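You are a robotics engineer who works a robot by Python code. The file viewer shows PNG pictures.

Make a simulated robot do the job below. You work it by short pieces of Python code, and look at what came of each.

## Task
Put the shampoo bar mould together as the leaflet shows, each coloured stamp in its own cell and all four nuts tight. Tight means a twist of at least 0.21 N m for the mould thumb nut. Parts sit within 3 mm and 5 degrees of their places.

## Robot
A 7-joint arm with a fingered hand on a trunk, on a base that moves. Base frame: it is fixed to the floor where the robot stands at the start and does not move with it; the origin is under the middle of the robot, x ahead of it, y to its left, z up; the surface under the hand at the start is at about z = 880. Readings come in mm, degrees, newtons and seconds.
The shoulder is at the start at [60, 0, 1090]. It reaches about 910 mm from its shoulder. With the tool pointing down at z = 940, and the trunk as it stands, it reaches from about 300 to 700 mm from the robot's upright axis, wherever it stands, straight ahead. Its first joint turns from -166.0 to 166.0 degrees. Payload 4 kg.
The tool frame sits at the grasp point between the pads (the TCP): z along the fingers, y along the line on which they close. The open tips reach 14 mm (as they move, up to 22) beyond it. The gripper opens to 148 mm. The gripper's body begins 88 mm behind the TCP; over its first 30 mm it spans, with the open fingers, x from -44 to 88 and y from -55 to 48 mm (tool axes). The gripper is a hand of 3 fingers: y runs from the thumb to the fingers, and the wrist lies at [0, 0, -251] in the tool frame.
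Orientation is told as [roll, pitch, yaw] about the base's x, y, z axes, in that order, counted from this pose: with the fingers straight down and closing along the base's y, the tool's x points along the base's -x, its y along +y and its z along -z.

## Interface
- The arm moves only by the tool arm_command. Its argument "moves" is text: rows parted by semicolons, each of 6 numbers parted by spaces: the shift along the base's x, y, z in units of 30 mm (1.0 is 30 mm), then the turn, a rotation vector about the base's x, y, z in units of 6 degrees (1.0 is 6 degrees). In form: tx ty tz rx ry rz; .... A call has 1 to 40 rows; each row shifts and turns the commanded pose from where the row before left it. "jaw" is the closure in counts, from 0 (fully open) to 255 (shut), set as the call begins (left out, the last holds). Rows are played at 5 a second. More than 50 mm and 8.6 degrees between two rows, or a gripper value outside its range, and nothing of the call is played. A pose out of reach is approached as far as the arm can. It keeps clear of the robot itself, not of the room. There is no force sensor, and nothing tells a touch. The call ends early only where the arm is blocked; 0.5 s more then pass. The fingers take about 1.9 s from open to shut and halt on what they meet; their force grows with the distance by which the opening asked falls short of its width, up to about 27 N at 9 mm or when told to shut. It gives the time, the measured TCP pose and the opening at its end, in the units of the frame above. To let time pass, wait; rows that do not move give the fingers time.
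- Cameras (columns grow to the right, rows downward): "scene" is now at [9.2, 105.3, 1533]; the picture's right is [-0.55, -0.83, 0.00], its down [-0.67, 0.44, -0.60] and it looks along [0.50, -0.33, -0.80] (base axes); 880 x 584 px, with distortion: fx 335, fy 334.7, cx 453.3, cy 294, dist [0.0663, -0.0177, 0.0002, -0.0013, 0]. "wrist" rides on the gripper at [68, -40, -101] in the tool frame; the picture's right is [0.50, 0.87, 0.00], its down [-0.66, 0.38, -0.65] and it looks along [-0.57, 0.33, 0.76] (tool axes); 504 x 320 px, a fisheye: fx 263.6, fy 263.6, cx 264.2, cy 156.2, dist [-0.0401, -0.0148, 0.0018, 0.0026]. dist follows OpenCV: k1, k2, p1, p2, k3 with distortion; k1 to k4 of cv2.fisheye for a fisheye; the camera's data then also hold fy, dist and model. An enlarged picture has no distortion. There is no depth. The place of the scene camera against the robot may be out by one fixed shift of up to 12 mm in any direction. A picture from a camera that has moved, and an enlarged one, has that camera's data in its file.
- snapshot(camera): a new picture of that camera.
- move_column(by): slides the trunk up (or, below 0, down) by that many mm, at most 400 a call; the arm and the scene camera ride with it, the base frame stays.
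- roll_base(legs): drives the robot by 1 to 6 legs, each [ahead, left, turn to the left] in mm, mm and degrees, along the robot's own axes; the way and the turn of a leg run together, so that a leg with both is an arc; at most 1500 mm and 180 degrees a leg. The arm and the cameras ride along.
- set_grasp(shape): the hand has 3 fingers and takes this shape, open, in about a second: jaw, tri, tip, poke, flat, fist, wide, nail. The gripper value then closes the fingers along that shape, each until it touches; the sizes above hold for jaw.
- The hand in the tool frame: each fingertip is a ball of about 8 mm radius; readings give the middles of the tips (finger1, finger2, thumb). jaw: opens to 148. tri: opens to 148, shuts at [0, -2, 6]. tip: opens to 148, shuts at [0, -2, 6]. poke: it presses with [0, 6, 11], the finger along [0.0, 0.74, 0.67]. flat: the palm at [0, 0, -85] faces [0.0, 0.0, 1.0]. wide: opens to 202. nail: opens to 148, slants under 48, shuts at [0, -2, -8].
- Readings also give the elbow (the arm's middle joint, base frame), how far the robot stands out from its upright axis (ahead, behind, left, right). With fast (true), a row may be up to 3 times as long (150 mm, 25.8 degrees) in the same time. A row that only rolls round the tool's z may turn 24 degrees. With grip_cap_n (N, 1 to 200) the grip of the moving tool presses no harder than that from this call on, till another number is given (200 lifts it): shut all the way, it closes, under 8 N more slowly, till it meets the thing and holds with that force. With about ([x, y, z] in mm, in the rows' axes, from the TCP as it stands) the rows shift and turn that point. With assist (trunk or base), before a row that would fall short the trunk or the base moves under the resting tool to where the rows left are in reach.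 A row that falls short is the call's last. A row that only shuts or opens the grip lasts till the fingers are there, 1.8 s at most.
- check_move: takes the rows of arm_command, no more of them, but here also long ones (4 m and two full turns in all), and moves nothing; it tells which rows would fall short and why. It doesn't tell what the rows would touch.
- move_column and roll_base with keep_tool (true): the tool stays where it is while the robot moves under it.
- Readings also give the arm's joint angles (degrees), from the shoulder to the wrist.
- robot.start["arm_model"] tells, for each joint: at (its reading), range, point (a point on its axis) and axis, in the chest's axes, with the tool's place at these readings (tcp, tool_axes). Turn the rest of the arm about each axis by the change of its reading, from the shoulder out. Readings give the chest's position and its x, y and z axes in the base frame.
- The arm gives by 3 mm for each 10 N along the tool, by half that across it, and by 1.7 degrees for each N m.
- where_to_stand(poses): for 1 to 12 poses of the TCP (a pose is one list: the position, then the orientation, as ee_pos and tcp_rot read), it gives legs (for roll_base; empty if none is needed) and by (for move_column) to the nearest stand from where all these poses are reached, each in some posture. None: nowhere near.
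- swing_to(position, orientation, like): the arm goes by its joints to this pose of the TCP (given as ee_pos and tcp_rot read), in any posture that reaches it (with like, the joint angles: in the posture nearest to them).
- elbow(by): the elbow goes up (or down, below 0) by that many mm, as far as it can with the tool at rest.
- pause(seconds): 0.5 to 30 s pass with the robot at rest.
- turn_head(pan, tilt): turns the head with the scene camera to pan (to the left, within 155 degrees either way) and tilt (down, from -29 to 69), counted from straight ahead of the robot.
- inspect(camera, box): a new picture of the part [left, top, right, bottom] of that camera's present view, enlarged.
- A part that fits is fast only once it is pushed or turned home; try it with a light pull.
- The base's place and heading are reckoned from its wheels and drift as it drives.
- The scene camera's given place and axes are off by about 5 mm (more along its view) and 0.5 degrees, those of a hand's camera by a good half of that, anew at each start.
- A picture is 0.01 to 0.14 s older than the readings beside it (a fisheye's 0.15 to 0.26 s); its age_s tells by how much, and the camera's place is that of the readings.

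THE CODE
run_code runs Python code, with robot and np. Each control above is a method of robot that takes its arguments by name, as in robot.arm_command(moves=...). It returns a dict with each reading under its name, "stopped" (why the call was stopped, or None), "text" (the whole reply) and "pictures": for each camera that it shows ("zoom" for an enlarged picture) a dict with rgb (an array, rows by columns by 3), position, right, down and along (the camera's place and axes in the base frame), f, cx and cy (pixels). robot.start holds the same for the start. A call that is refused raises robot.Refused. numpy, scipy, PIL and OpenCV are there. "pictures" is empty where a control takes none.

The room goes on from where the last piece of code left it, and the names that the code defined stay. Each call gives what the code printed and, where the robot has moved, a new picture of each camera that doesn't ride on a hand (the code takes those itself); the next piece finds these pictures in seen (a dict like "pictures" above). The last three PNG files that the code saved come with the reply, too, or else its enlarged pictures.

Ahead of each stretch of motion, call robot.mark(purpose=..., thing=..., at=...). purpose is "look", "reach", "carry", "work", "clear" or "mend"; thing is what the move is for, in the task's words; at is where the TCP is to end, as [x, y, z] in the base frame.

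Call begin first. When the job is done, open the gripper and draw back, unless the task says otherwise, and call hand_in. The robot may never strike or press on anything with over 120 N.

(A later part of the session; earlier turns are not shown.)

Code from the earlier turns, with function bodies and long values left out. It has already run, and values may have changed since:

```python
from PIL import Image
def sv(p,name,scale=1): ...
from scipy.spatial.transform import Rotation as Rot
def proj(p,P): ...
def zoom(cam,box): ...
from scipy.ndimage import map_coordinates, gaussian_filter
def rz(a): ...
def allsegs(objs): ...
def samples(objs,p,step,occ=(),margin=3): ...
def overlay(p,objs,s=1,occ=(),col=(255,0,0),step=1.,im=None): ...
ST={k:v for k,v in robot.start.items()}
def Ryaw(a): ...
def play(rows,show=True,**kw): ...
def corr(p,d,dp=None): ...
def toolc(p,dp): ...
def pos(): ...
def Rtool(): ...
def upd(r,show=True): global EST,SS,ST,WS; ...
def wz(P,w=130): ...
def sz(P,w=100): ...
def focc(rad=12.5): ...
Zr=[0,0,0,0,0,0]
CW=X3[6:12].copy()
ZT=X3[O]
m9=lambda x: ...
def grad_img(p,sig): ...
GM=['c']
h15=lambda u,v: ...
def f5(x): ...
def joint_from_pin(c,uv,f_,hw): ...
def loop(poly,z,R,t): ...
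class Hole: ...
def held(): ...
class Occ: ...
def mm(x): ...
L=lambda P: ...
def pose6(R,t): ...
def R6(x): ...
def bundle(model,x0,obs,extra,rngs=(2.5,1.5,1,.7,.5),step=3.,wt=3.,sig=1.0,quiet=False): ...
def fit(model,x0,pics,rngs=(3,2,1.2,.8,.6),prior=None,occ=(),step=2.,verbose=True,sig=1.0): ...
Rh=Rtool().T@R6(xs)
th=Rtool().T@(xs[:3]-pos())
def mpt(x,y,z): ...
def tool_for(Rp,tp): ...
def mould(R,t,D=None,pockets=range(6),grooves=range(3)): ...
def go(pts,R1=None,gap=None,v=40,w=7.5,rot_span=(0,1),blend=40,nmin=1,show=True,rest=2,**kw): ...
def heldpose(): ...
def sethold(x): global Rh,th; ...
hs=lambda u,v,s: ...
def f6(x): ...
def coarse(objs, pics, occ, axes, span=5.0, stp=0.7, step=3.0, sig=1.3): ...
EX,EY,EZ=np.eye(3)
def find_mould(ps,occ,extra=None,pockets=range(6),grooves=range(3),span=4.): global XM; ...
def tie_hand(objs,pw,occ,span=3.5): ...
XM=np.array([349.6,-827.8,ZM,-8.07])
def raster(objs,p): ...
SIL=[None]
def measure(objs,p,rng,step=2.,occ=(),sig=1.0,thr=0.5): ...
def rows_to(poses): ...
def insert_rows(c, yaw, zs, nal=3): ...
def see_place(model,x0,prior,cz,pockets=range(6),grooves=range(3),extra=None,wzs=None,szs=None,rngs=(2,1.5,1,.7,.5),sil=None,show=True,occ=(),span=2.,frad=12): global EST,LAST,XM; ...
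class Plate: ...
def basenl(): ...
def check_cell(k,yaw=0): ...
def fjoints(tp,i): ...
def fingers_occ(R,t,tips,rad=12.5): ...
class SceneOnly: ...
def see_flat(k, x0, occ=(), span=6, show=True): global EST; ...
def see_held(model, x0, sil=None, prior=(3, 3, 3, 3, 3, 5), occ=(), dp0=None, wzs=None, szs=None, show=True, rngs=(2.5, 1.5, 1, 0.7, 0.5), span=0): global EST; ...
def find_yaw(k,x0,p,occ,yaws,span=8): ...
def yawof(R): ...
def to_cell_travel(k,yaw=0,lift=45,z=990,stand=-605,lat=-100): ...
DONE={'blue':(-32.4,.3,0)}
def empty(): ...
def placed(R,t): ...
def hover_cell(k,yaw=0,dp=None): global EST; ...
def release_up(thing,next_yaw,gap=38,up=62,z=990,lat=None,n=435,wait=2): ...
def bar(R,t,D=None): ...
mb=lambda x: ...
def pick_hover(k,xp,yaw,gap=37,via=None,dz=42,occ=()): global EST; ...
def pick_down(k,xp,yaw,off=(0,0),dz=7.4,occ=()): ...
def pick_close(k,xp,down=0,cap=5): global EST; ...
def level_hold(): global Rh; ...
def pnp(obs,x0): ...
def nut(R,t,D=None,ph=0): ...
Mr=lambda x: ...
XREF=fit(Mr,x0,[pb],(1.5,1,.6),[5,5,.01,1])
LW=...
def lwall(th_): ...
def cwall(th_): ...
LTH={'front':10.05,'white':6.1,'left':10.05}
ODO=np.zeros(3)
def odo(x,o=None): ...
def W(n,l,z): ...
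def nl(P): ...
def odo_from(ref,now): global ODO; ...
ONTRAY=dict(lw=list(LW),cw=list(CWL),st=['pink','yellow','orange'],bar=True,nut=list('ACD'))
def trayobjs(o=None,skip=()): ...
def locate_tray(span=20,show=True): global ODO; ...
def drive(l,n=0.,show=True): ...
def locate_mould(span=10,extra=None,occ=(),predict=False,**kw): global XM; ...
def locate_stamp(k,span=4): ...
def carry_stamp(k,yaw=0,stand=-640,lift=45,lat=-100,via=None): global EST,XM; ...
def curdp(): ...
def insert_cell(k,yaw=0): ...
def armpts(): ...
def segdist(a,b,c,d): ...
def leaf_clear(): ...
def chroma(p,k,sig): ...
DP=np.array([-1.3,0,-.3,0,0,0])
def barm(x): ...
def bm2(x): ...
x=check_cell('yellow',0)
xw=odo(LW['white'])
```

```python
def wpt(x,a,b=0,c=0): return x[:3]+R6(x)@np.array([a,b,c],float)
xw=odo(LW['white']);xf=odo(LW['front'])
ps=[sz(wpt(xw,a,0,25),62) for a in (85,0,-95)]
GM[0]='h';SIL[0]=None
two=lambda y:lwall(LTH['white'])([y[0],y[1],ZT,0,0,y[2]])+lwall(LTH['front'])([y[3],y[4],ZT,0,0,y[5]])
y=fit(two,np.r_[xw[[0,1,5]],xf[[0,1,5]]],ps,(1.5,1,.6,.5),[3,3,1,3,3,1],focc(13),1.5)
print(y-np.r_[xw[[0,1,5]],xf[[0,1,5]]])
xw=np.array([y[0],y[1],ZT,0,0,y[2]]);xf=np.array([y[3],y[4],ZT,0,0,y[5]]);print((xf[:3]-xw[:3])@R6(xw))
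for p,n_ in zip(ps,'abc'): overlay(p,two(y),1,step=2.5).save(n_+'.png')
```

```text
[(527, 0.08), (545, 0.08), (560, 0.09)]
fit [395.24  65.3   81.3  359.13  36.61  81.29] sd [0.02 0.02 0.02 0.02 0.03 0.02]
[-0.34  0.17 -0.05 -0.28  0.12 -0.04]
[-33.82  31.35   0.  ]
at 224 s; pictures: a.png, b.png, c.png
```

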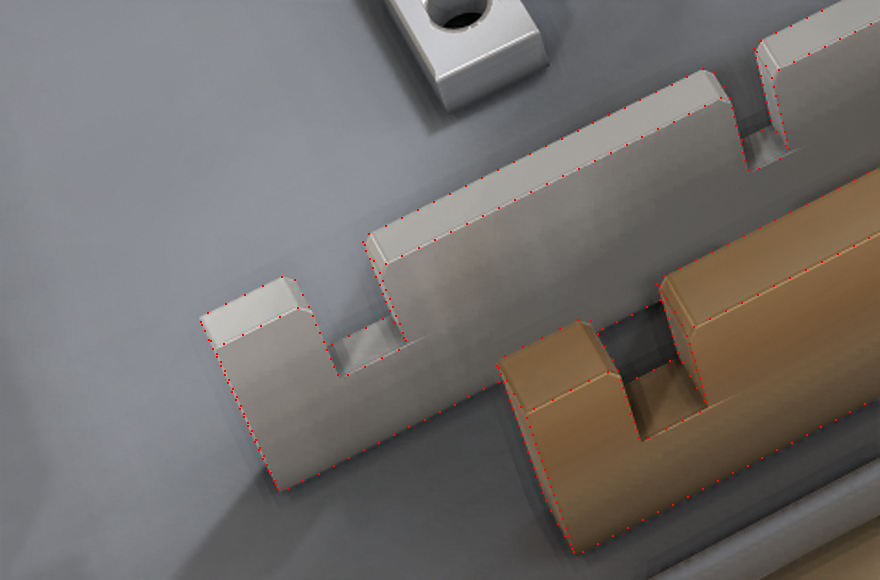

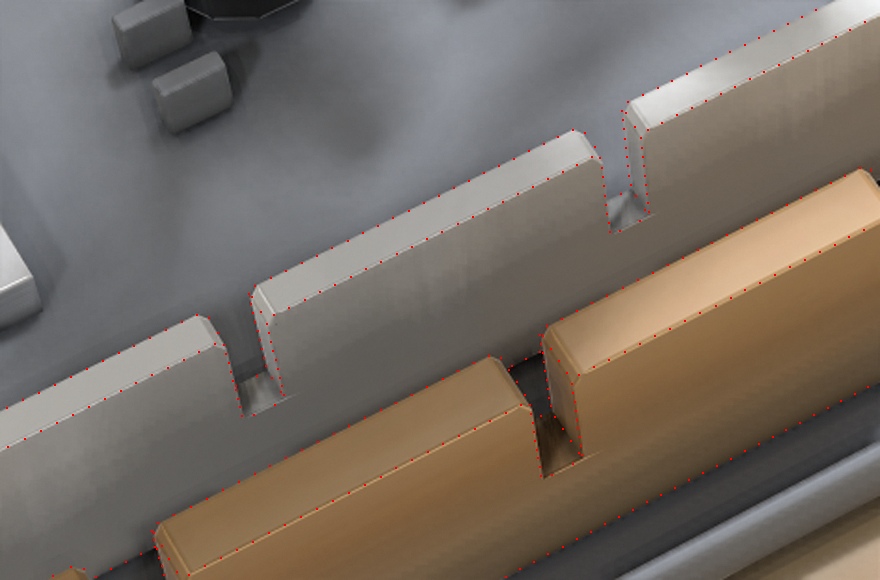

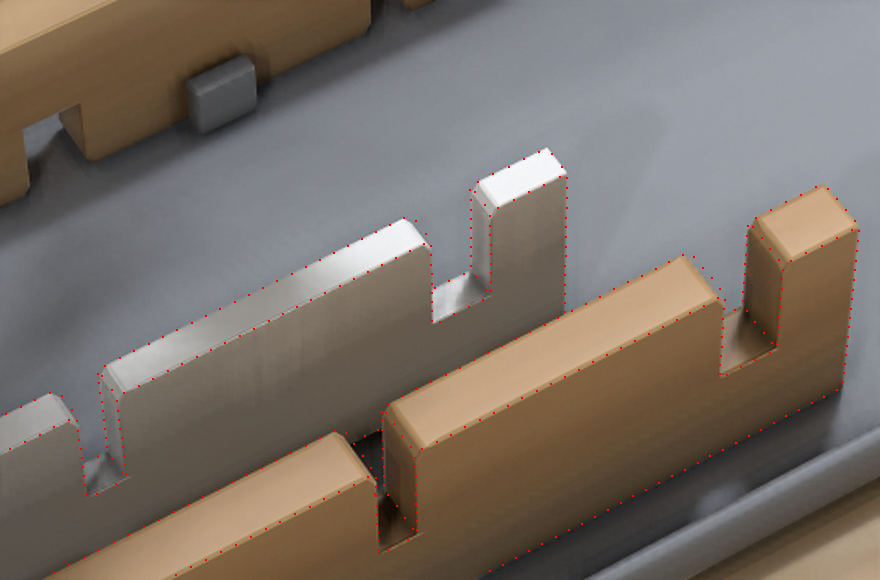

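```python
LWnow={'white':xw.copy(),'front':xf.copy()}
upd(robot.set_grasp(shape='jaw'))
EST=toolc(WS,DP)
t=wpt(xw,0,3.9,70)
go([t+[0,0,22],t],Ryaw(xw[5]),gap=23,v=22,blend=25,nmin=8,grip_cap_n=200)
sv(WS,'a.png',1.7);sv(sz(wpt(xw,0,0,50),70),'b.png')
```

```text
t 224.6 pos [435.3, 3.4, 1000.8] cam [ 435.31    3.57 1001.37] rot [0.2, 0.1, 81.5] [ 0.28  0.1  81.52] gap 144.7 tips [[69.8, 41.4, 6.3], [-69.7, 41.5, 6.4], [0.1, -81.1, 5.9]] 
 q [-104.1, -63.2, -80.2, 114.0, -61.6, 87.7, -138.5] base [11.6, 151.8, -6.8] chest [14.0, 152.6, 1092.2] stop None
t 227.1 pos [393.5, 67.2, 952.9] cam [393.08  66.79 952.93] rot [-0.1, -0.1, 81.4] [-0.08 -0.23 81.48] gap 25.4 tips [[13.9, 7.9, 5.2], [-14.3, 7.5, 4.8], [0.2, -19.8, 5.4]] 
 q [-104.4, -63.1, -81.6, 129.7, -63.9, 79.0, -124.7] base [11.6, 151.8, -6.8] chest [13.9, 152.6, 1092.6] stop None
at 227 s; pictures: scene, a.png, b.png
```

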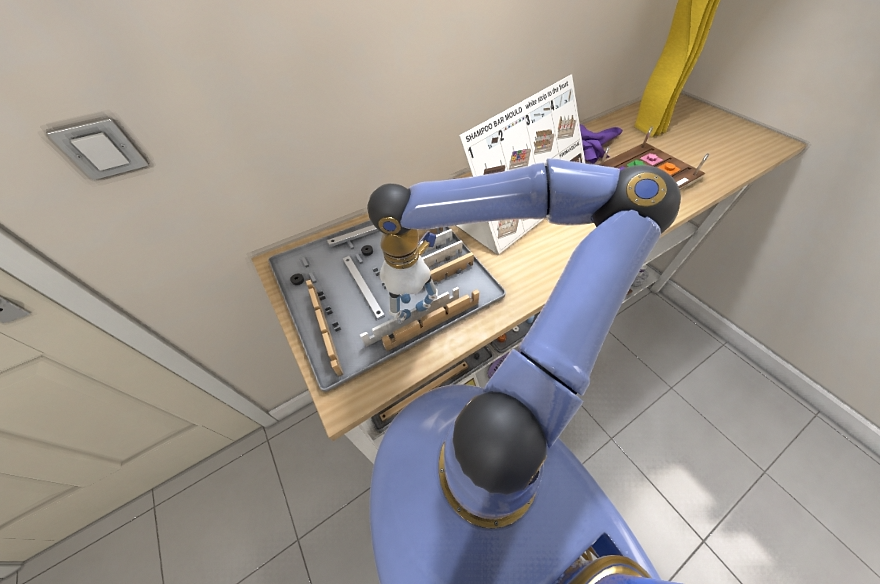

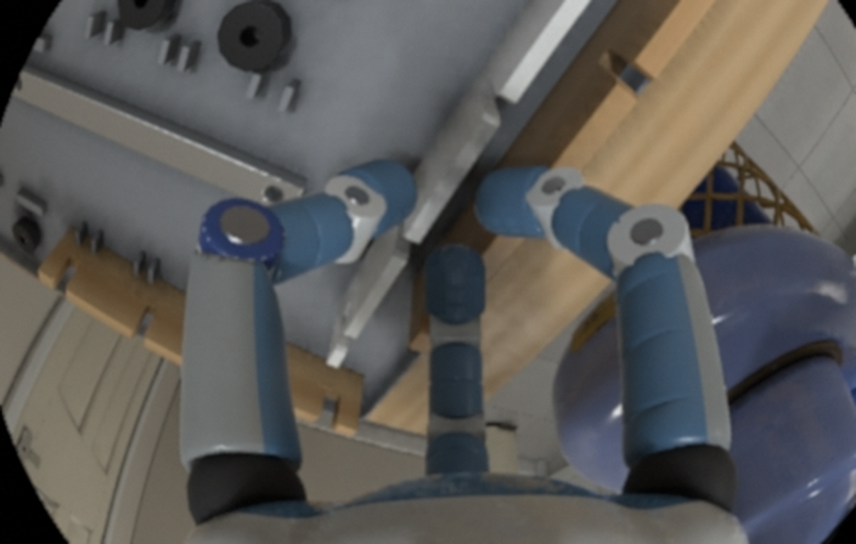

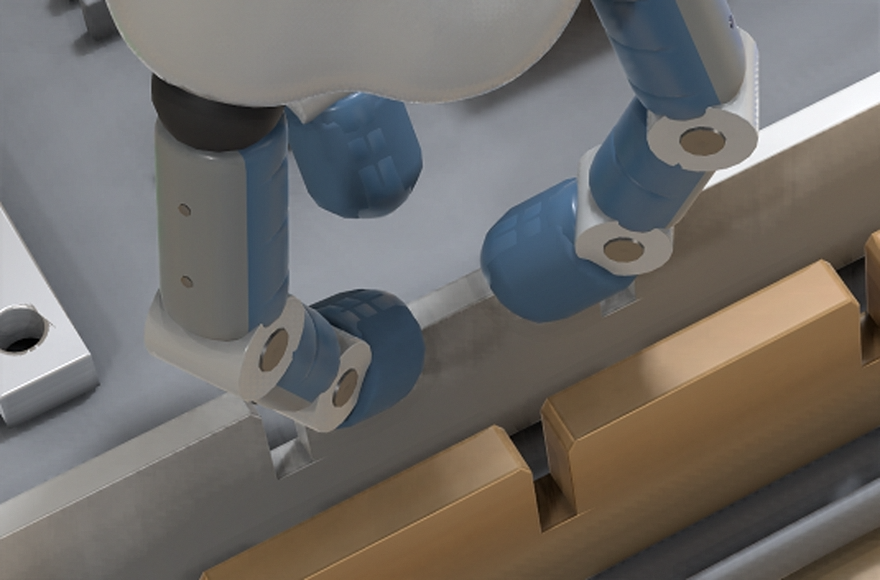

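```python
def tie(objs,wzs,occ=(),span=3.,prior=(3,3,1.5,.12,.12,.2),dp0=None,show=True,frad=12.5):
    global EST
    dp0=DP.copy() if dp0 is None else np.array(dp0,float);EST=toolc(WS,dp0);O_=focc(frad)+list(occ);GM[0]='h';SIL[0]=None
    pw=[wz(P,w) for P,w in wzs];d=-coarse(objs,[corr(q,CW,dp0) for q in pw],O_,[EX,EY],span,.5,1.5);x0=dp0+np.r_[d,0,0,0]
    dp,sd=bundle(lambda y:objs,x0,[((lambda y,q=q:corr(q,CW,y)),O_) for q in pw],lambda y:(y-dp0)/np.array(prior),rngs=(1.5,1,.7,.5),step=1.5)
    EST=toolc(WS,dp);print('hand',dp,'sd',sd[:3])
    if show:
        ims=[overlay(corr(q,CW,dp),objs,1.3,O_,step=2.5) for q in pw[:2]];im=Image.new('RGB',(sum(i.width for i in ims),ims[0].height));u=0
        for i in ims: im.paste(i,(u,0));u+=i.width
        im.save('a.png')
    return dp
def tips_in(x): return ((pos()+np.array(ST['fingertips'])@Rtool().T-x[:3])@R6(x)).round(1).tolist()
obs_=two(y)
dp=tie(obs_,[(wpt(xw,-35,10,40),150),(wpt(xw,50,0,40),130)])
print('tool in wall',(pos()-xw[:3])@R6(xw),tips_in(xw),yawof(Rtool())-xw[5])
```

```text
[(434, 0.06), (269, 0.09)]
hand [-1.36  0.72  0.34 -0.12 -0.13 -0.09] sd [0.05 0.06 0.11]
tool in wall [ 1.65  3.82 70.91] [[-12.3, 11.7, 65.6], [15.9, 11.3, 66.1], [1.5, -16.0, 65.6]] 0.0860792617959163
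at 227 s; pictures: a.png
```

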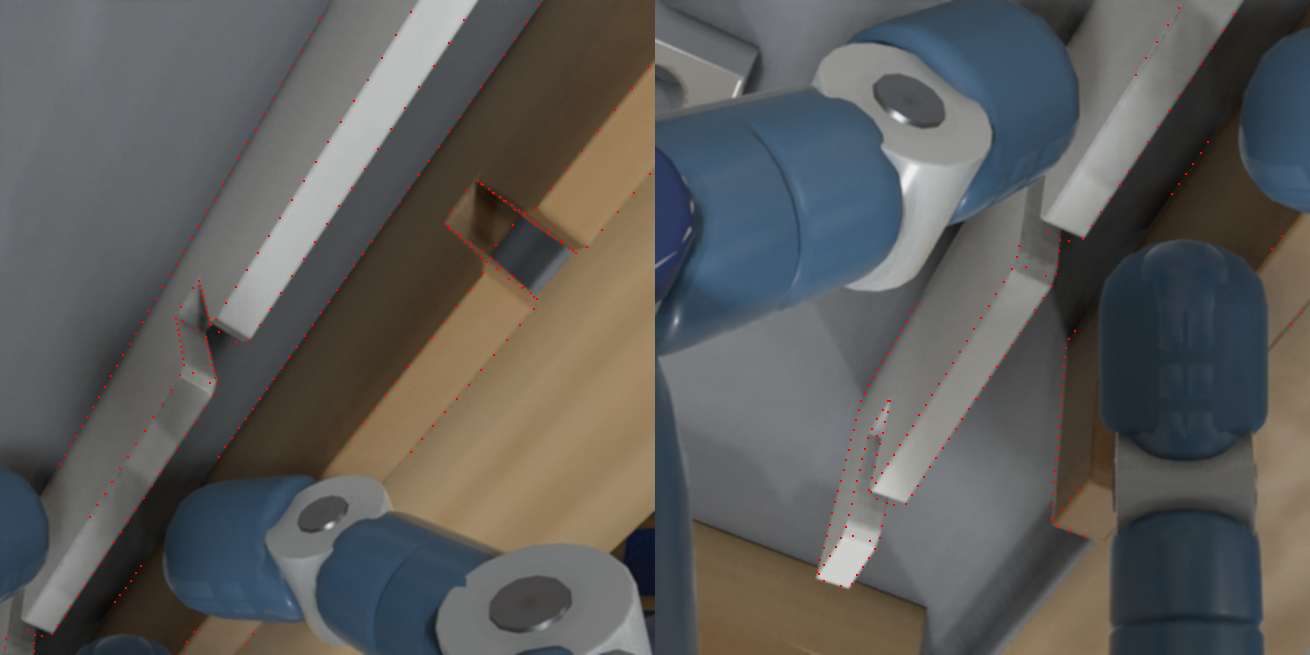

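```python
t=wpt(xw,0,5.7,43.3)
go([t+[0,0,17],t],Ryaw(xw[5]),v=8,blend=6)
dp=tie(obs_,[(wpt(xw,-35,10,40),150),(wpt(xw,50,0,40),130)],span=2)
print('tool in wall',(pos()-xw[:3])@R6(xw),tips_in(xw),yawof(Rtool())-xw[5])
overlay(sz(wpt(xw,0,0,40),70),obs_,1,focc(10),step=2.5).save('b.png')
```

```text
t 228.8 pos [391.4, 65.0, 924.7] cam [391.95  64.32 926.25] rot [0.2, 0.2, 81.5] [ 0.25  0.27 81.42] gap 23.6 tips [[17.4, 10.1, 5.4], [-16.8, 8.9, 6.0], [-0.2, -19.4, 6.0]] 
 q [-105.5, -64.2, -86.2, 131.2, -67.7, 76.4, -123.5] base [11.6, 151.8, -6.8] chest [14.0, 152.7, 1092.6] stop None
[(335, 0.07), (313, 0.08)]
hand [-1.74  1.13 -0.58 -0.1  -0.45  0.05] sd [0.04 0.04 0.11]
tool in wall [-0.61  5.   43.3 ] [[-18.1, 15.0, 38.0], [16.1, 13.9, 37.2], [-0.4, -14.4, 37.4]] 0.16556905922823262
at 229 s; pictures: scene, a.png, b.png
```

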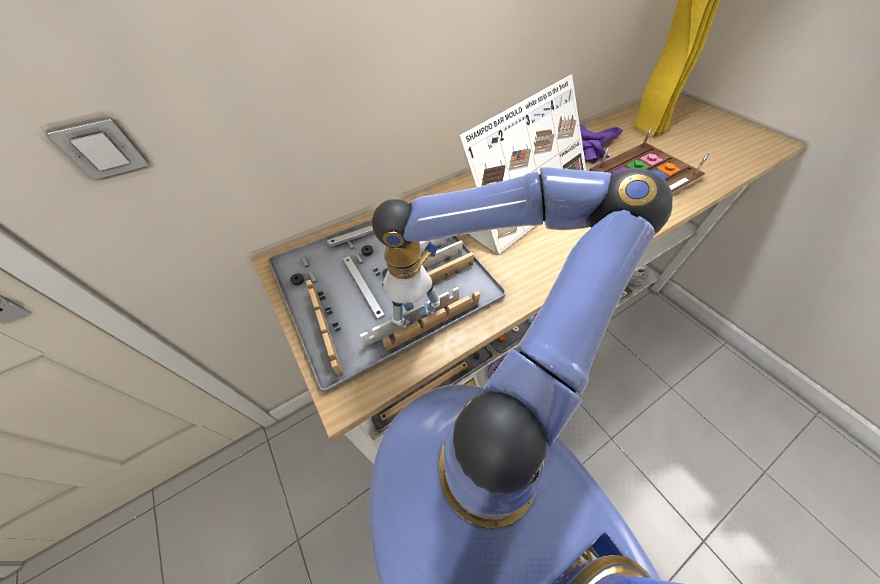

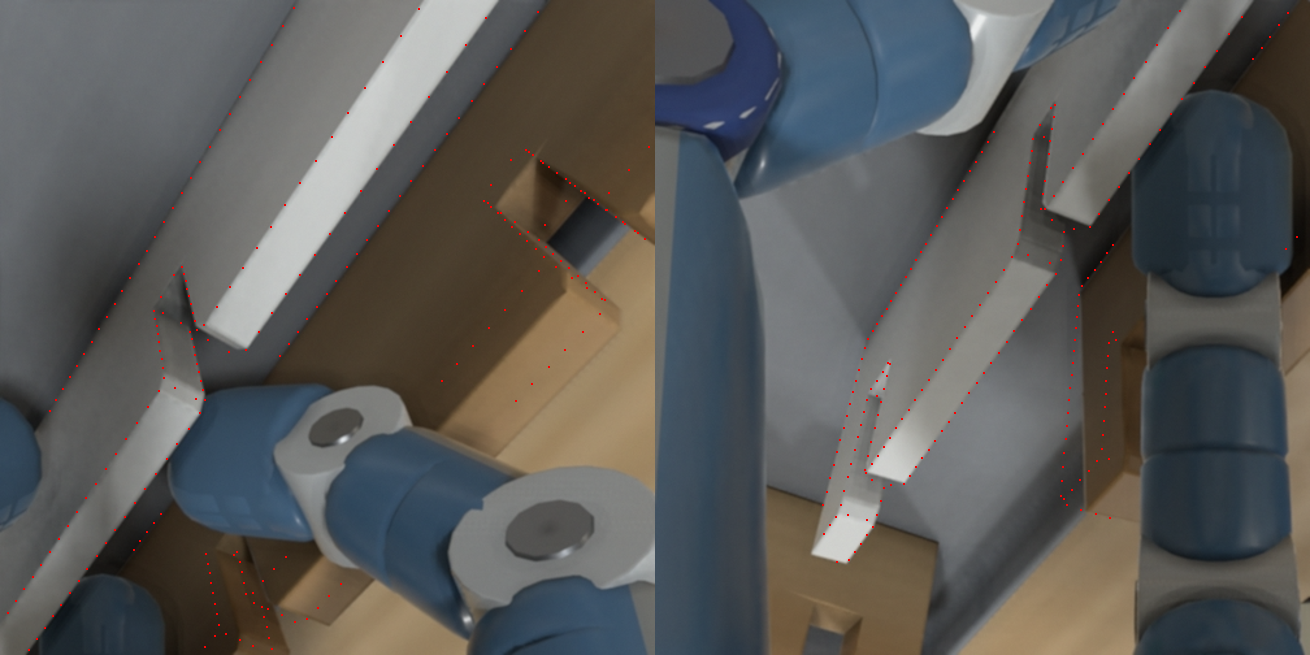

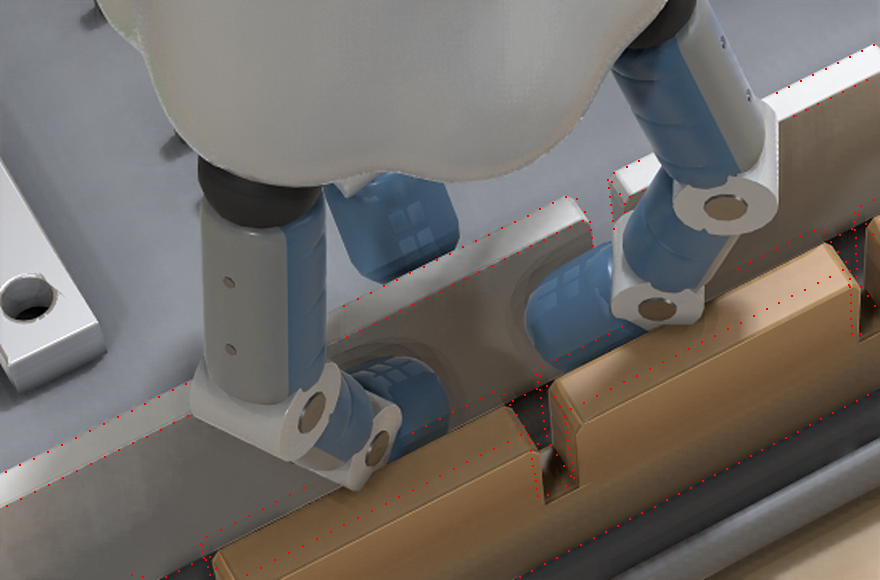

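```python
d=R6(xw)@[0.4,-1.1,0]
play([np.r_[d,0,0,0],Zr,Zr,Zr,Zr],jaw=255,grip_cap_n=7.5)
EST=toolc(WS,dp)
print('tool in wall',(pos()-xw[:3])@R6(xw),tips_in(xw))
overlay(sz(wpt(xw,0,0,40),70),obs_,1,focc(10),step=2.5).save('b.png');overlay(corr(wz(wpt(xw,-25,10,40),150),CW,dp),obs_,1.5,focc(10),step=2.5).save('a.png')
```

```text
t 230.3 pos [392.0, 64.4, 926.4] cam [392.18  65.07 925.81] rot [0.2, 0.2, 81.5] [ 0.25  0.23 81.47] gap 5.5 tips [[7.6, 5.2, 4.8], [-3.9, 5.2, 5.3], [-0.3, -12.0, 6.2]] 
 q [-105.7, -64.2, -86.3, 131.2, -67.8, 76.3, -123.4] base [11.6, 151.8, -6.8] chest [14.0, 152.6, 1092.6] stop None
tool in wall [ 0.17  4.88 42.86] [[-7.5, 10.0, 38.1], [4.0, 10.1, 37.5], [0.5, -7.1, 36.7]]
at 230 s; pictures: scene, b.png, a.png
```

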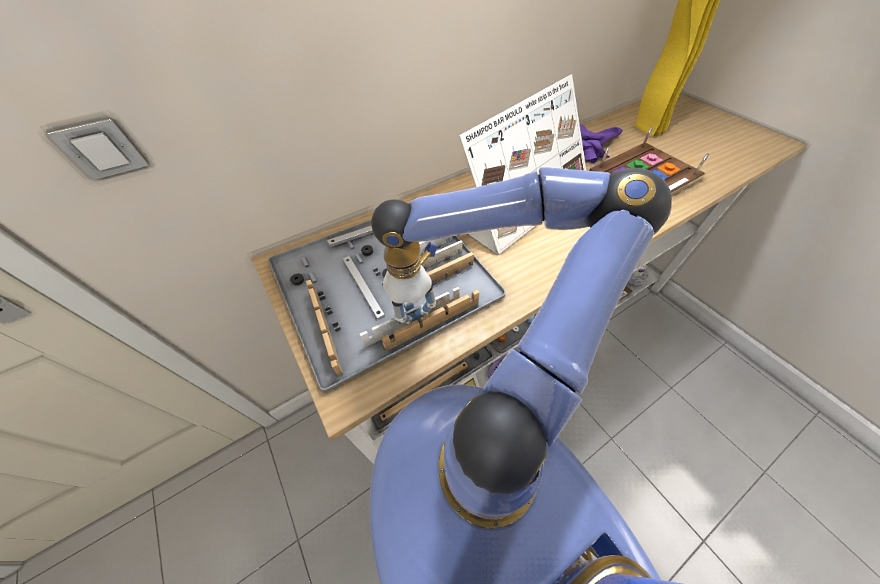

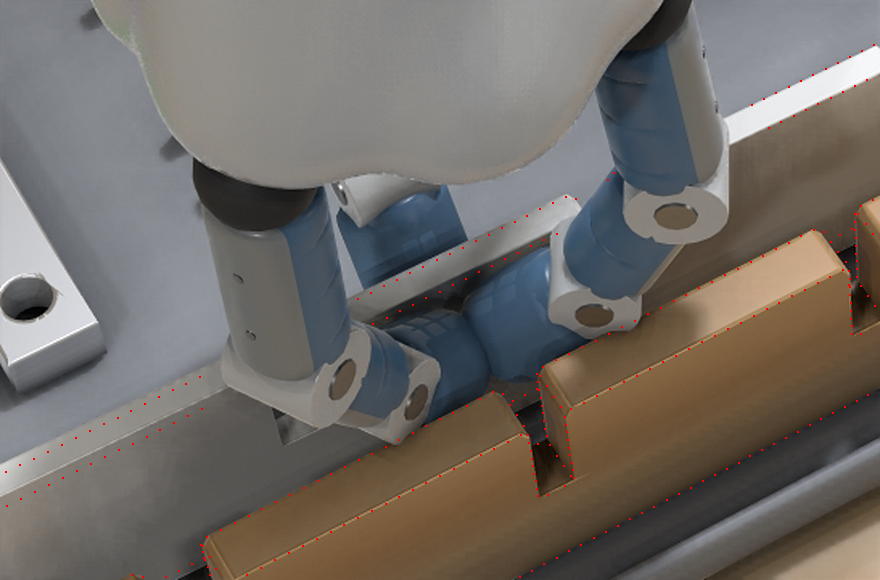

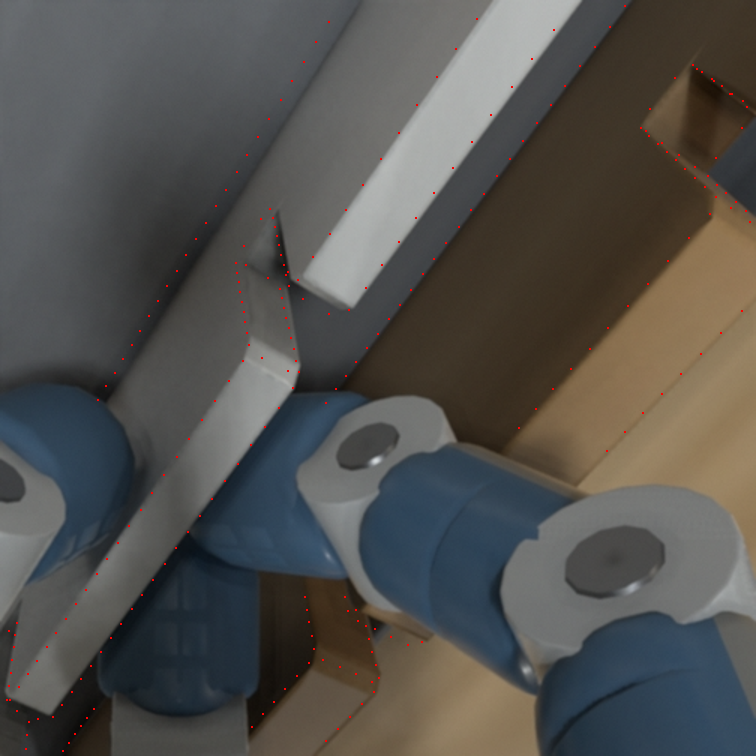

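```python
def see_wall(model,x0,dp0,L=236,occ=(),prior=(3,3,2,3,3,3),rngs=(3,2.5,1.5,1,.7,.5),show=True,fixed=(),dpr=(1.3,1.3,.6,.1,.1,.15),frad=11.5,wzs=None,H=25):
    # long part in the hand, seen by both cameras; fixed things help to tie the hand camera
    global EST
    x0=np.array(x0,float);EST=toolc(WS,dp0);O_=focc(frad)+list(occ);GM[0]='h';SIL[0]=None;fixed=list(fixed)
    s=1 if (R6(x0)[:,0]@(Rtool()@[1,0,0]))>0 else -1   # +s*x points to the hand camera's side
    pw=[wz(P,w) for P,w in (wzs or [(wpt(x0,s*30,0,H+5),160),(wpt(x0,-s*55,0,H+5),130)])];ps=[sz(wpt(x0,a,0,H),L*.33) for a in (L*.28,-L*.28)]
    X0_=np.r_[x0,dp0];pr=np.r_[prior,dpr]
    obs=[((lambda x,q=q:corr(q,CW,x[6:])),O_) for q in pw]+[((lambda x,q=q:q),O_) for q in ps]
    x,sd=bundle(lambda x:model(x[:6])+fixed,X0_,obs,lambda x:(x-X0_)/pr,rngs,1.5);EST=toolc(WS,x[6:]);sethold(x[:6])
    print('part',x[:6],'\nhand',x[6:],'in tool',th,np.degrees(Rot.from_matrix(Rh@np.diag([-1,1,-1.])).as_rotvec()),'\ntips in part',tips_in(x[:6]))
    if show:
        ob=model(x[:6])+fixed;tile([overlay(corr(q,CW,x[6:]),ob,1.3,O_,step=2.5) for q in pw]).save('a.png');tile([overlay(q,ob,1,O_,step=2.5) for q in ps]).save('b.png')
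    return x[:6],x[6:]
def tile(ims):
    im=Image.new('RGB',(sum(i.width for i in ims),max(i.height for i in ims)));u=0
    for i in ims: im.paste(i,(u,0));u+=i.width
    return im
x0=xw.copy();x0[:3]=wpt(xw,0,1.5,0)
xh,dp=see_wall(lwall(LTH['white']),x0,dp,fixed=lwall(LTH['front'])(xf))
```

```text
[(354, 0.05), (281, 0.07), (585, 0.12), (601, 0.15)]
part [393.78  65.29 882.65   0.5    2.96  80.57] 
hand [-1.26  1.05 -0.54 -0.11 -0.26 -0.06] in tool [ 0.19 -2.93 42.62] [-3.03 -0.32  0.83] 
tips in part [[-7.3, 10.0, 37.4], [4.2, 10.1, 36.8], [0.8, -7.1, 36.8]]
at 230 s; pictures: a.png, b.png
```

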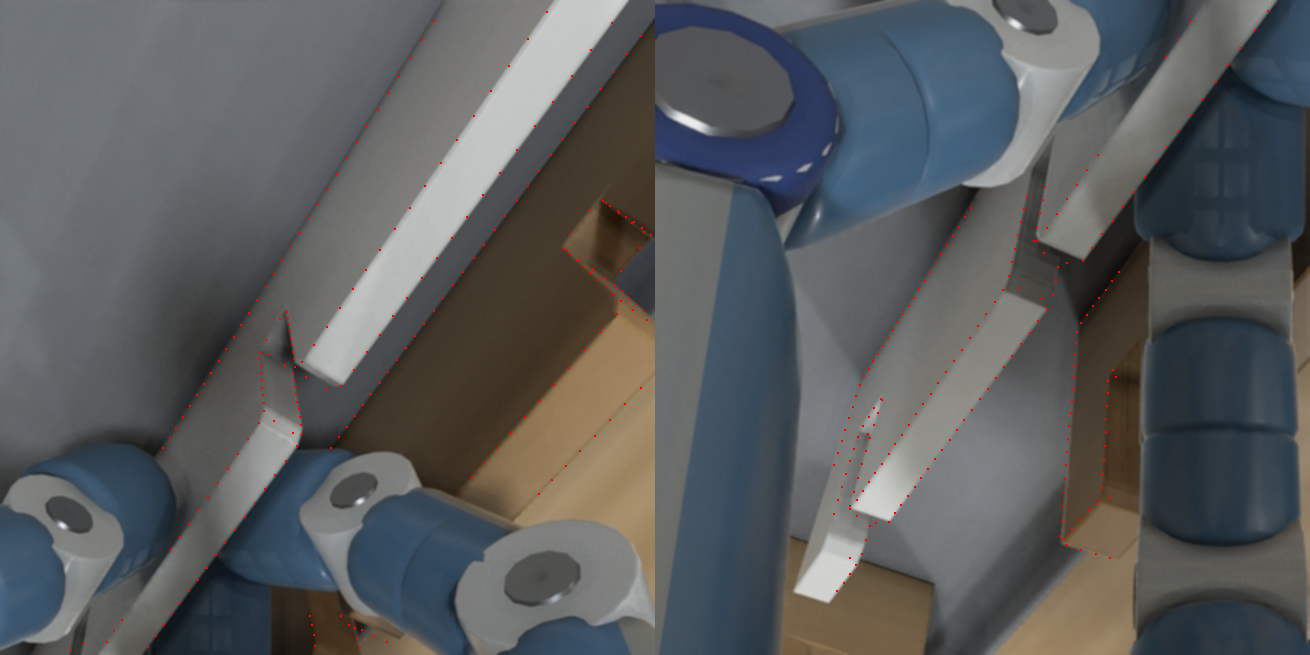

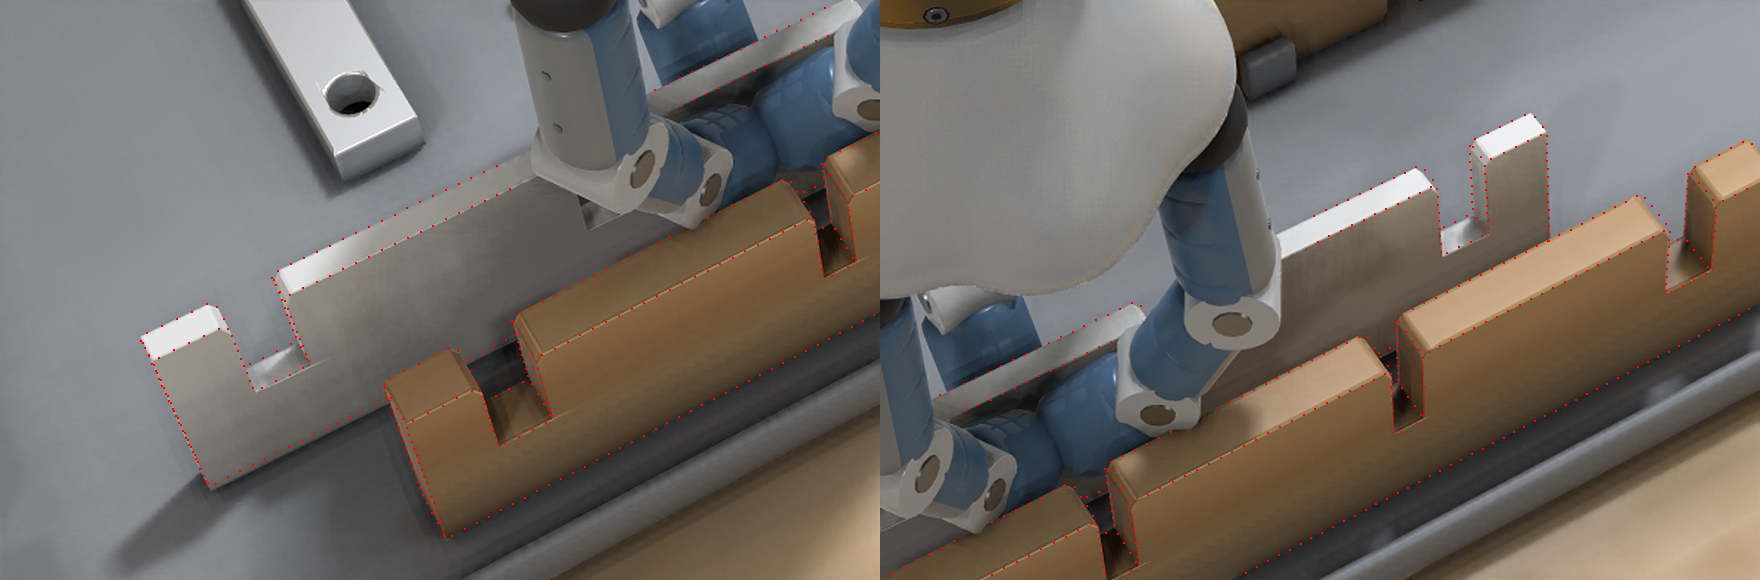

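```python
def cem(model,x0,obs,sg,step=3.,sig=1.2,n=3000,its=7,seed=0):
    # global search near x0 by edge strength; obs: (camera function of x, occluders)
    x0=np.array(x0,float);sg=np.array(sg,float);act=np.where(sg>0)[0];ob=model(x0);S=allsegs(ob);data=[]
    Sd=[allsegs(model(x0+np.eye(len(x0))[i]*.05)) for i in act]
    for cf,occ in obs:
        p=cf(x0);I,T=samples(ob,p,step,occ)
        if len(I)<5: continue
        pt=lambda S:S[I,0]+(S[I,1]-S[I,0])*T[:,None];X=pt(S);D=S[I,1]-S[I,0];D/=np.linalg.norm(D,axis=1)[:,None];uv=proj(p,X)
        tg=proj(p,X+D*.2)-uv;tl=np.linalg.norm(tg,axis=1);tg/=tl[:,None]+1e-9;nr=np.c_[-tg[:,1],tg[:,0]];ppm=p['f']/np.linalg.norm(X-p['position'],axis=1)
        Jn=np.stack([((proj(cf(x0+np.eye(len(x0))[i]*.05),pt(s))-uv)*nr).sum(1)/.05 for i,s in zip(act,Sd)],1)
        R=min(90,np.sqrt(((Jn*sg[act])**2).sum(1)).max()*3+3);ss=np.arange(-R,R,.5);G=grad_img(p,sig);prof=0
        for k in (-1.5,0,1.5):
            Q=uv[:,None,:]+nr[:,None,:]*ss[None,:,None]+(tg*k)[:,None,:]
            prof=prof+np.stack([map_coordinates(G[c],[Q[...,1],Q[...,0]],order=1,mode='nearest') for c in range(3)],-1)/3
        g=np.sqrt(np.minimum(np.linalg.norm(np.gradient(prof,axis=1),axis=2),5))*np.clip(tl/.2/ppm,0,1)[:,None];data.append((Jn,g,R,np.median(ppm)))
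    rs=np.random.RandomState(seed);mu=np.zeros(len(act));C=np.diag(sg[act]**2);best=(-1e9,mu)
    for it in range(its):
        Z=rs.multivariate_normal(mu,C,n);Z[0]=best[1];sc=-.5*((Z/sg[act])**2).sum(1)*2;bl=max(0,.5*(1-it/3))
        for Jn,g,R,ppm in data:
            gg=gaussian_filter(g,(0,bl*ppm*2)) if bl>0 else g
            idx=np.clip(np.round((Z@Jn.T+R)/.5).astype(int),0,g.shape[1]-1);sc+=gg[np.arange(len(Jn))[None,:],idx].sum(1)
        o=np.argsort(-sc)[:n//40];best=(sc[o[0]],Z[o[0]]);mu=Z[o].mean(0);C=np.cov(Z[o].T).reshape(len(act),len(act))*1.5+np.diag((sg[act]*.02)**2)
    x=x0.copy();x[act]+=best[1];return x
def see_wall(model,x0,dp0,L=236,occ=(),prior=(2,2,1.2,1.5,2,1.5),show=True,fixed=(),dpr=(1.,1.,.6,.15,.15,.15),frad=11.5,wzs=None,H=25,szs=None):
    global EST,LASTW
    x0=np.array(x0,float);EST=toolc(WS,dp0);O_=focc(frad)+list(occ);GM[0]='h';SIL[0]=None;fixed=list(fixed)
    s=1 if (R6(x0)[:,0]@(Rtool()@[1,0,0]))>0 else -1
    pw=[wz(P,w) for P,w in (wzs or [(wpt(x0,s*30,0,H+5),160),(wpt(x0,-s*55,0,H+5),130)])];ps=[sz(P,w) for P,w in (szs or [(wpt(x0,a,0,H),L*.33) for a in (L*.28,-L*.28)])]
    X0_=np.r_[x0,dp0];pr=np.r_[prior,dpr];M=lambda x:model(x[:6])+fixed
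    obs=[((lambda x,q=q:corr(q,CW,x[6:])),O_) for q in pw]+[((lambda x,q=q:q),O_) for q in ps]
    x=cem(M,X0_,obs,np.r_[prior,dpr[:3],0,0,0])
    x,sd=bundle(M,x,obs,lambda x:(x-X0_)/pr,(1,.7,.5,.4),1.5);EST=toolc(WS,x[6:]);sethold(x[:6]);LASTW=(pw,ps,O_)
    print('part',x[:6],'\nhand',x[6:],'in tool',th,np.degrees(Rot.from_matrix(Rh@np.diag([-1,1,-1.])).as_rotvec()),'\ntips in part',tips_in(x[:6]))
    if show:
        ob=M(x);tile([overlay(corr(q,CW,x[6:]),ob,1.3,O_,step=2.5) for q in pw]).save('a.png');tile([overlay(q,ob,1,O_,step=2.5) for q in ps]).save('b.png')
    return x[:6],x[6:]
ONTRAY['lw'].remove('white')
robot.mark(purpose='carry',thing='white long wall',at=list(map(float,pos()+[0,0,60])))
play([Zr]+[[0,0,d,0,0,0] for d in (2,5,9,13,14,11,6)]+[Zr,Zr],jaw=255,grip_cap_n=12)
EST=toolc(WS,DP);xh,dp=see_wall(lwall(LTH['white']),heldpose(),DP,fixed=lwall(LTH['front'])(xf))
```

```text
t 232.4 pos [393.1, 64.0, 984.1] cam [393.37  64.8  985.56] rot [0.2, 0.2, 81.5] [ 0.2   0.32 81.46] gap 4.6 tips [[5.8, 6.2, 4.8], [-3.9, 5.2, 5.3], [-0.3, -12.0, 6.2]] 
 q [-103.3, -61.0, -77.2, 127.1, -59.4, 82.4, -126.8] base [11.6, 151.8, -6.8] chest [14.8, 152.5, 1091.6] stop None
[(311, 0.03), (270, 0.04), (445, 0.08), (456, 0.07)]
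part [392.04  65.98 943.13   1.93   4.99  81.02] 
hand [-1.94  0.95 -0.6   0.14  0.12  0.01] in tool [-0.46 -0.82 41.83] [-4.89 -1.34  0.44] 
tips in part [[-5.5, 10.1, 36.4], [4.2, 9.1, 35.8], [0.8, -8.1, 36.4]]
at 232 s; pictures: scene, a.png, b.png
```

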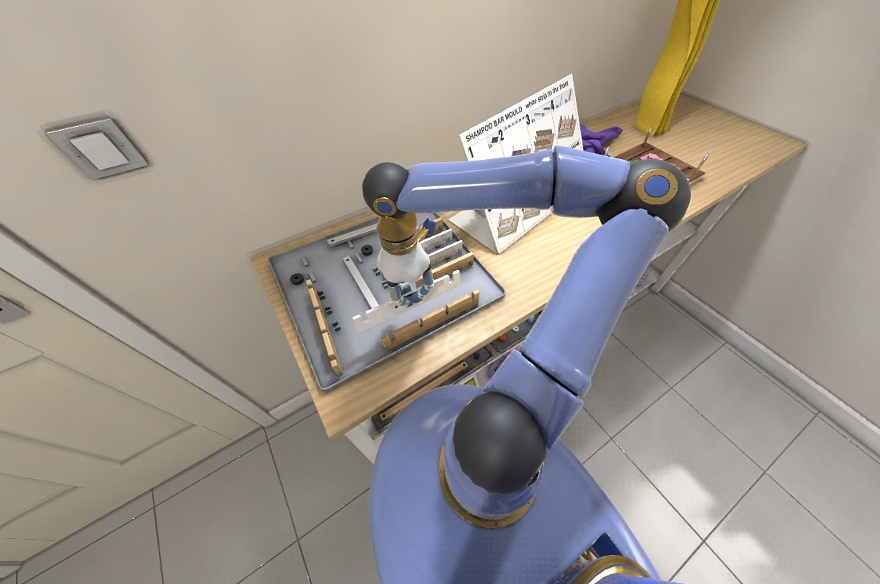

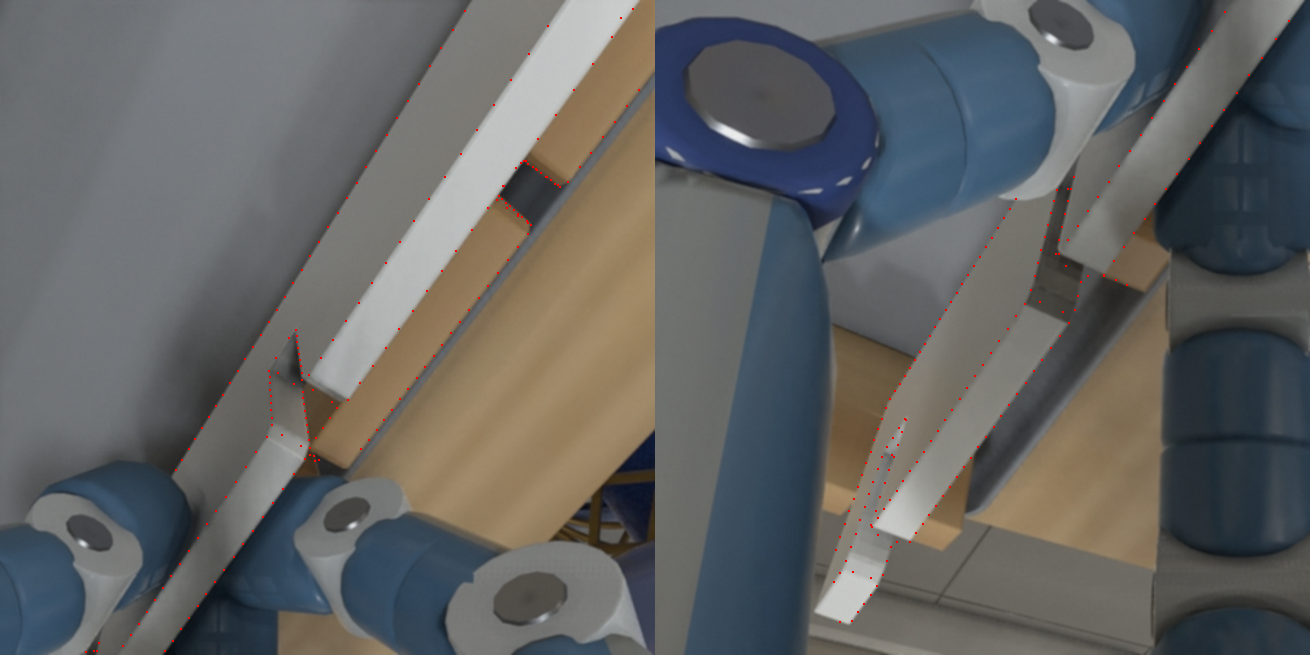

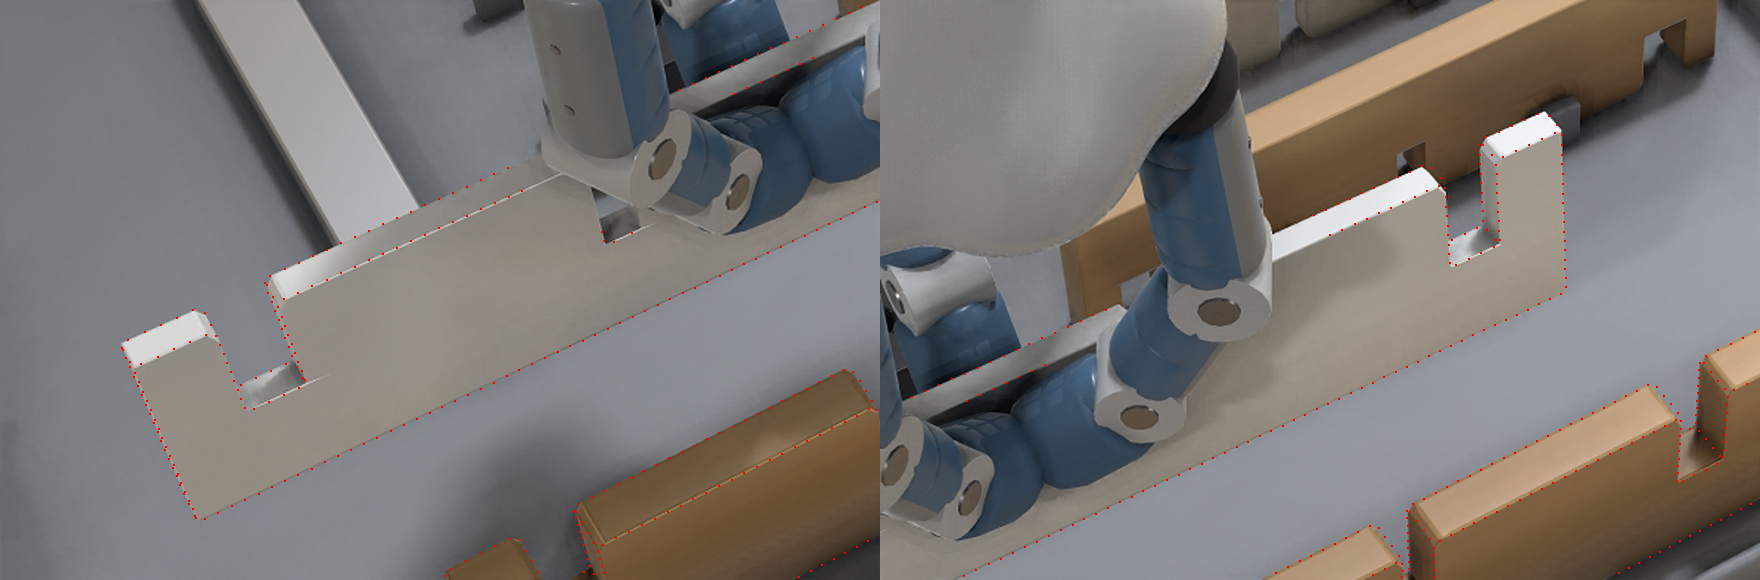

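```python
def carry_part(thing,xy,yaw,zb,stand,n=440,lat=None,via=None,zend=-5,rs=(0,1)):
    # to the travel place with the part level and its underside at zb, then drive
    global XM,EST
    XM=odo(XREF);Rg,tg=tool_for(rz(XM[3]+yaw),mpt(xy[0],xy[1],zend));robot.mark(purpose='carry',thing=thing,at=list(map(float,tg)))
    lat=nl(mpt(xy[0],xy[1],0))[1]-stand if lat is None else lat
    Rq,q=tool_for(rz(XM[3]+yaw),W(n,basenl()[1]+lat,zb))
    go((via or [])+[q],Rq,v=30,rot_span=rs,blend=25,rest=0,show=False);print(ST['finger_gap'],ST['fingertips'],ST['joint angles'])
    drive(stand);EST=toolc(WS,DP)
BUILT=[]
def built(R,t):
    o=placed(R,t)
    for f,x in BUILT: o+=f(pose6(R@R6(x),np.array(t)+R@np.array(x[:3],float)))
    return o
FREEG=[0,1,2]
mw=lwall(LTH['white'])
carry_part('white long wall',(0,0),90,978,-665)
locate_mould(span=18,predict=True,occ=mw(heldpose()),pockets=[],grooves=FREEG,extra=built)
EST=toolc(WS,DP);xh,dp=see_wall(mw,heldpose(),DP)
```

```text
4.6 [[5.8, 6.2, 4.8], [-3.9, 5.2, 5.3], [-0.3, -12.0, 6.2]] [-100.0, -62.2, -75.4, 117.9, -63.1, 86.0, -139.1]
t 239.1 pos [322.4, -821.9, 1019.4] cam [ 323.36 -821.12 1018.85] rot [-4.9, 1.5, 83.2] [-4.93  1.48 83.16] gap 4.6 tips [[5.8, 6.2, 4.8], [-3.9, 5.2, 5.3], [-0.3, -12.0, 6.2]] 
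 q [-100.0, -62.2, -75.4, 117.9, -63.2, 86.0, -139.0] base [-92.8, -668.6, -6.9] chest [-93.6, -670.1, 1093.1] stop None
mould [ 363.41 -810.41  899.31   -6.4 ] drift [-7.3   1.8   1.76] robot at [  -9.24 -677.36]
[(221, 0.03), (263, 0.04), (336, 0.04), (260, 0.05)]
part [ 325.32 -822.12  977.27   -0.08    0.12   82.75] 
hand [-2.22 -0.08  0.28  0.14  0.11 -0.1 ] in tool [-0.59 -0.73 42.07] [-4.92 -1.25  0.37] 
tips in part [[-5.6, 10.1, 36.7], [4.1, 9.1, 36.0], [0.6, -8.1, 36.7]]
at 239 s; pictures: scene, c.png, a.png, b.png
```

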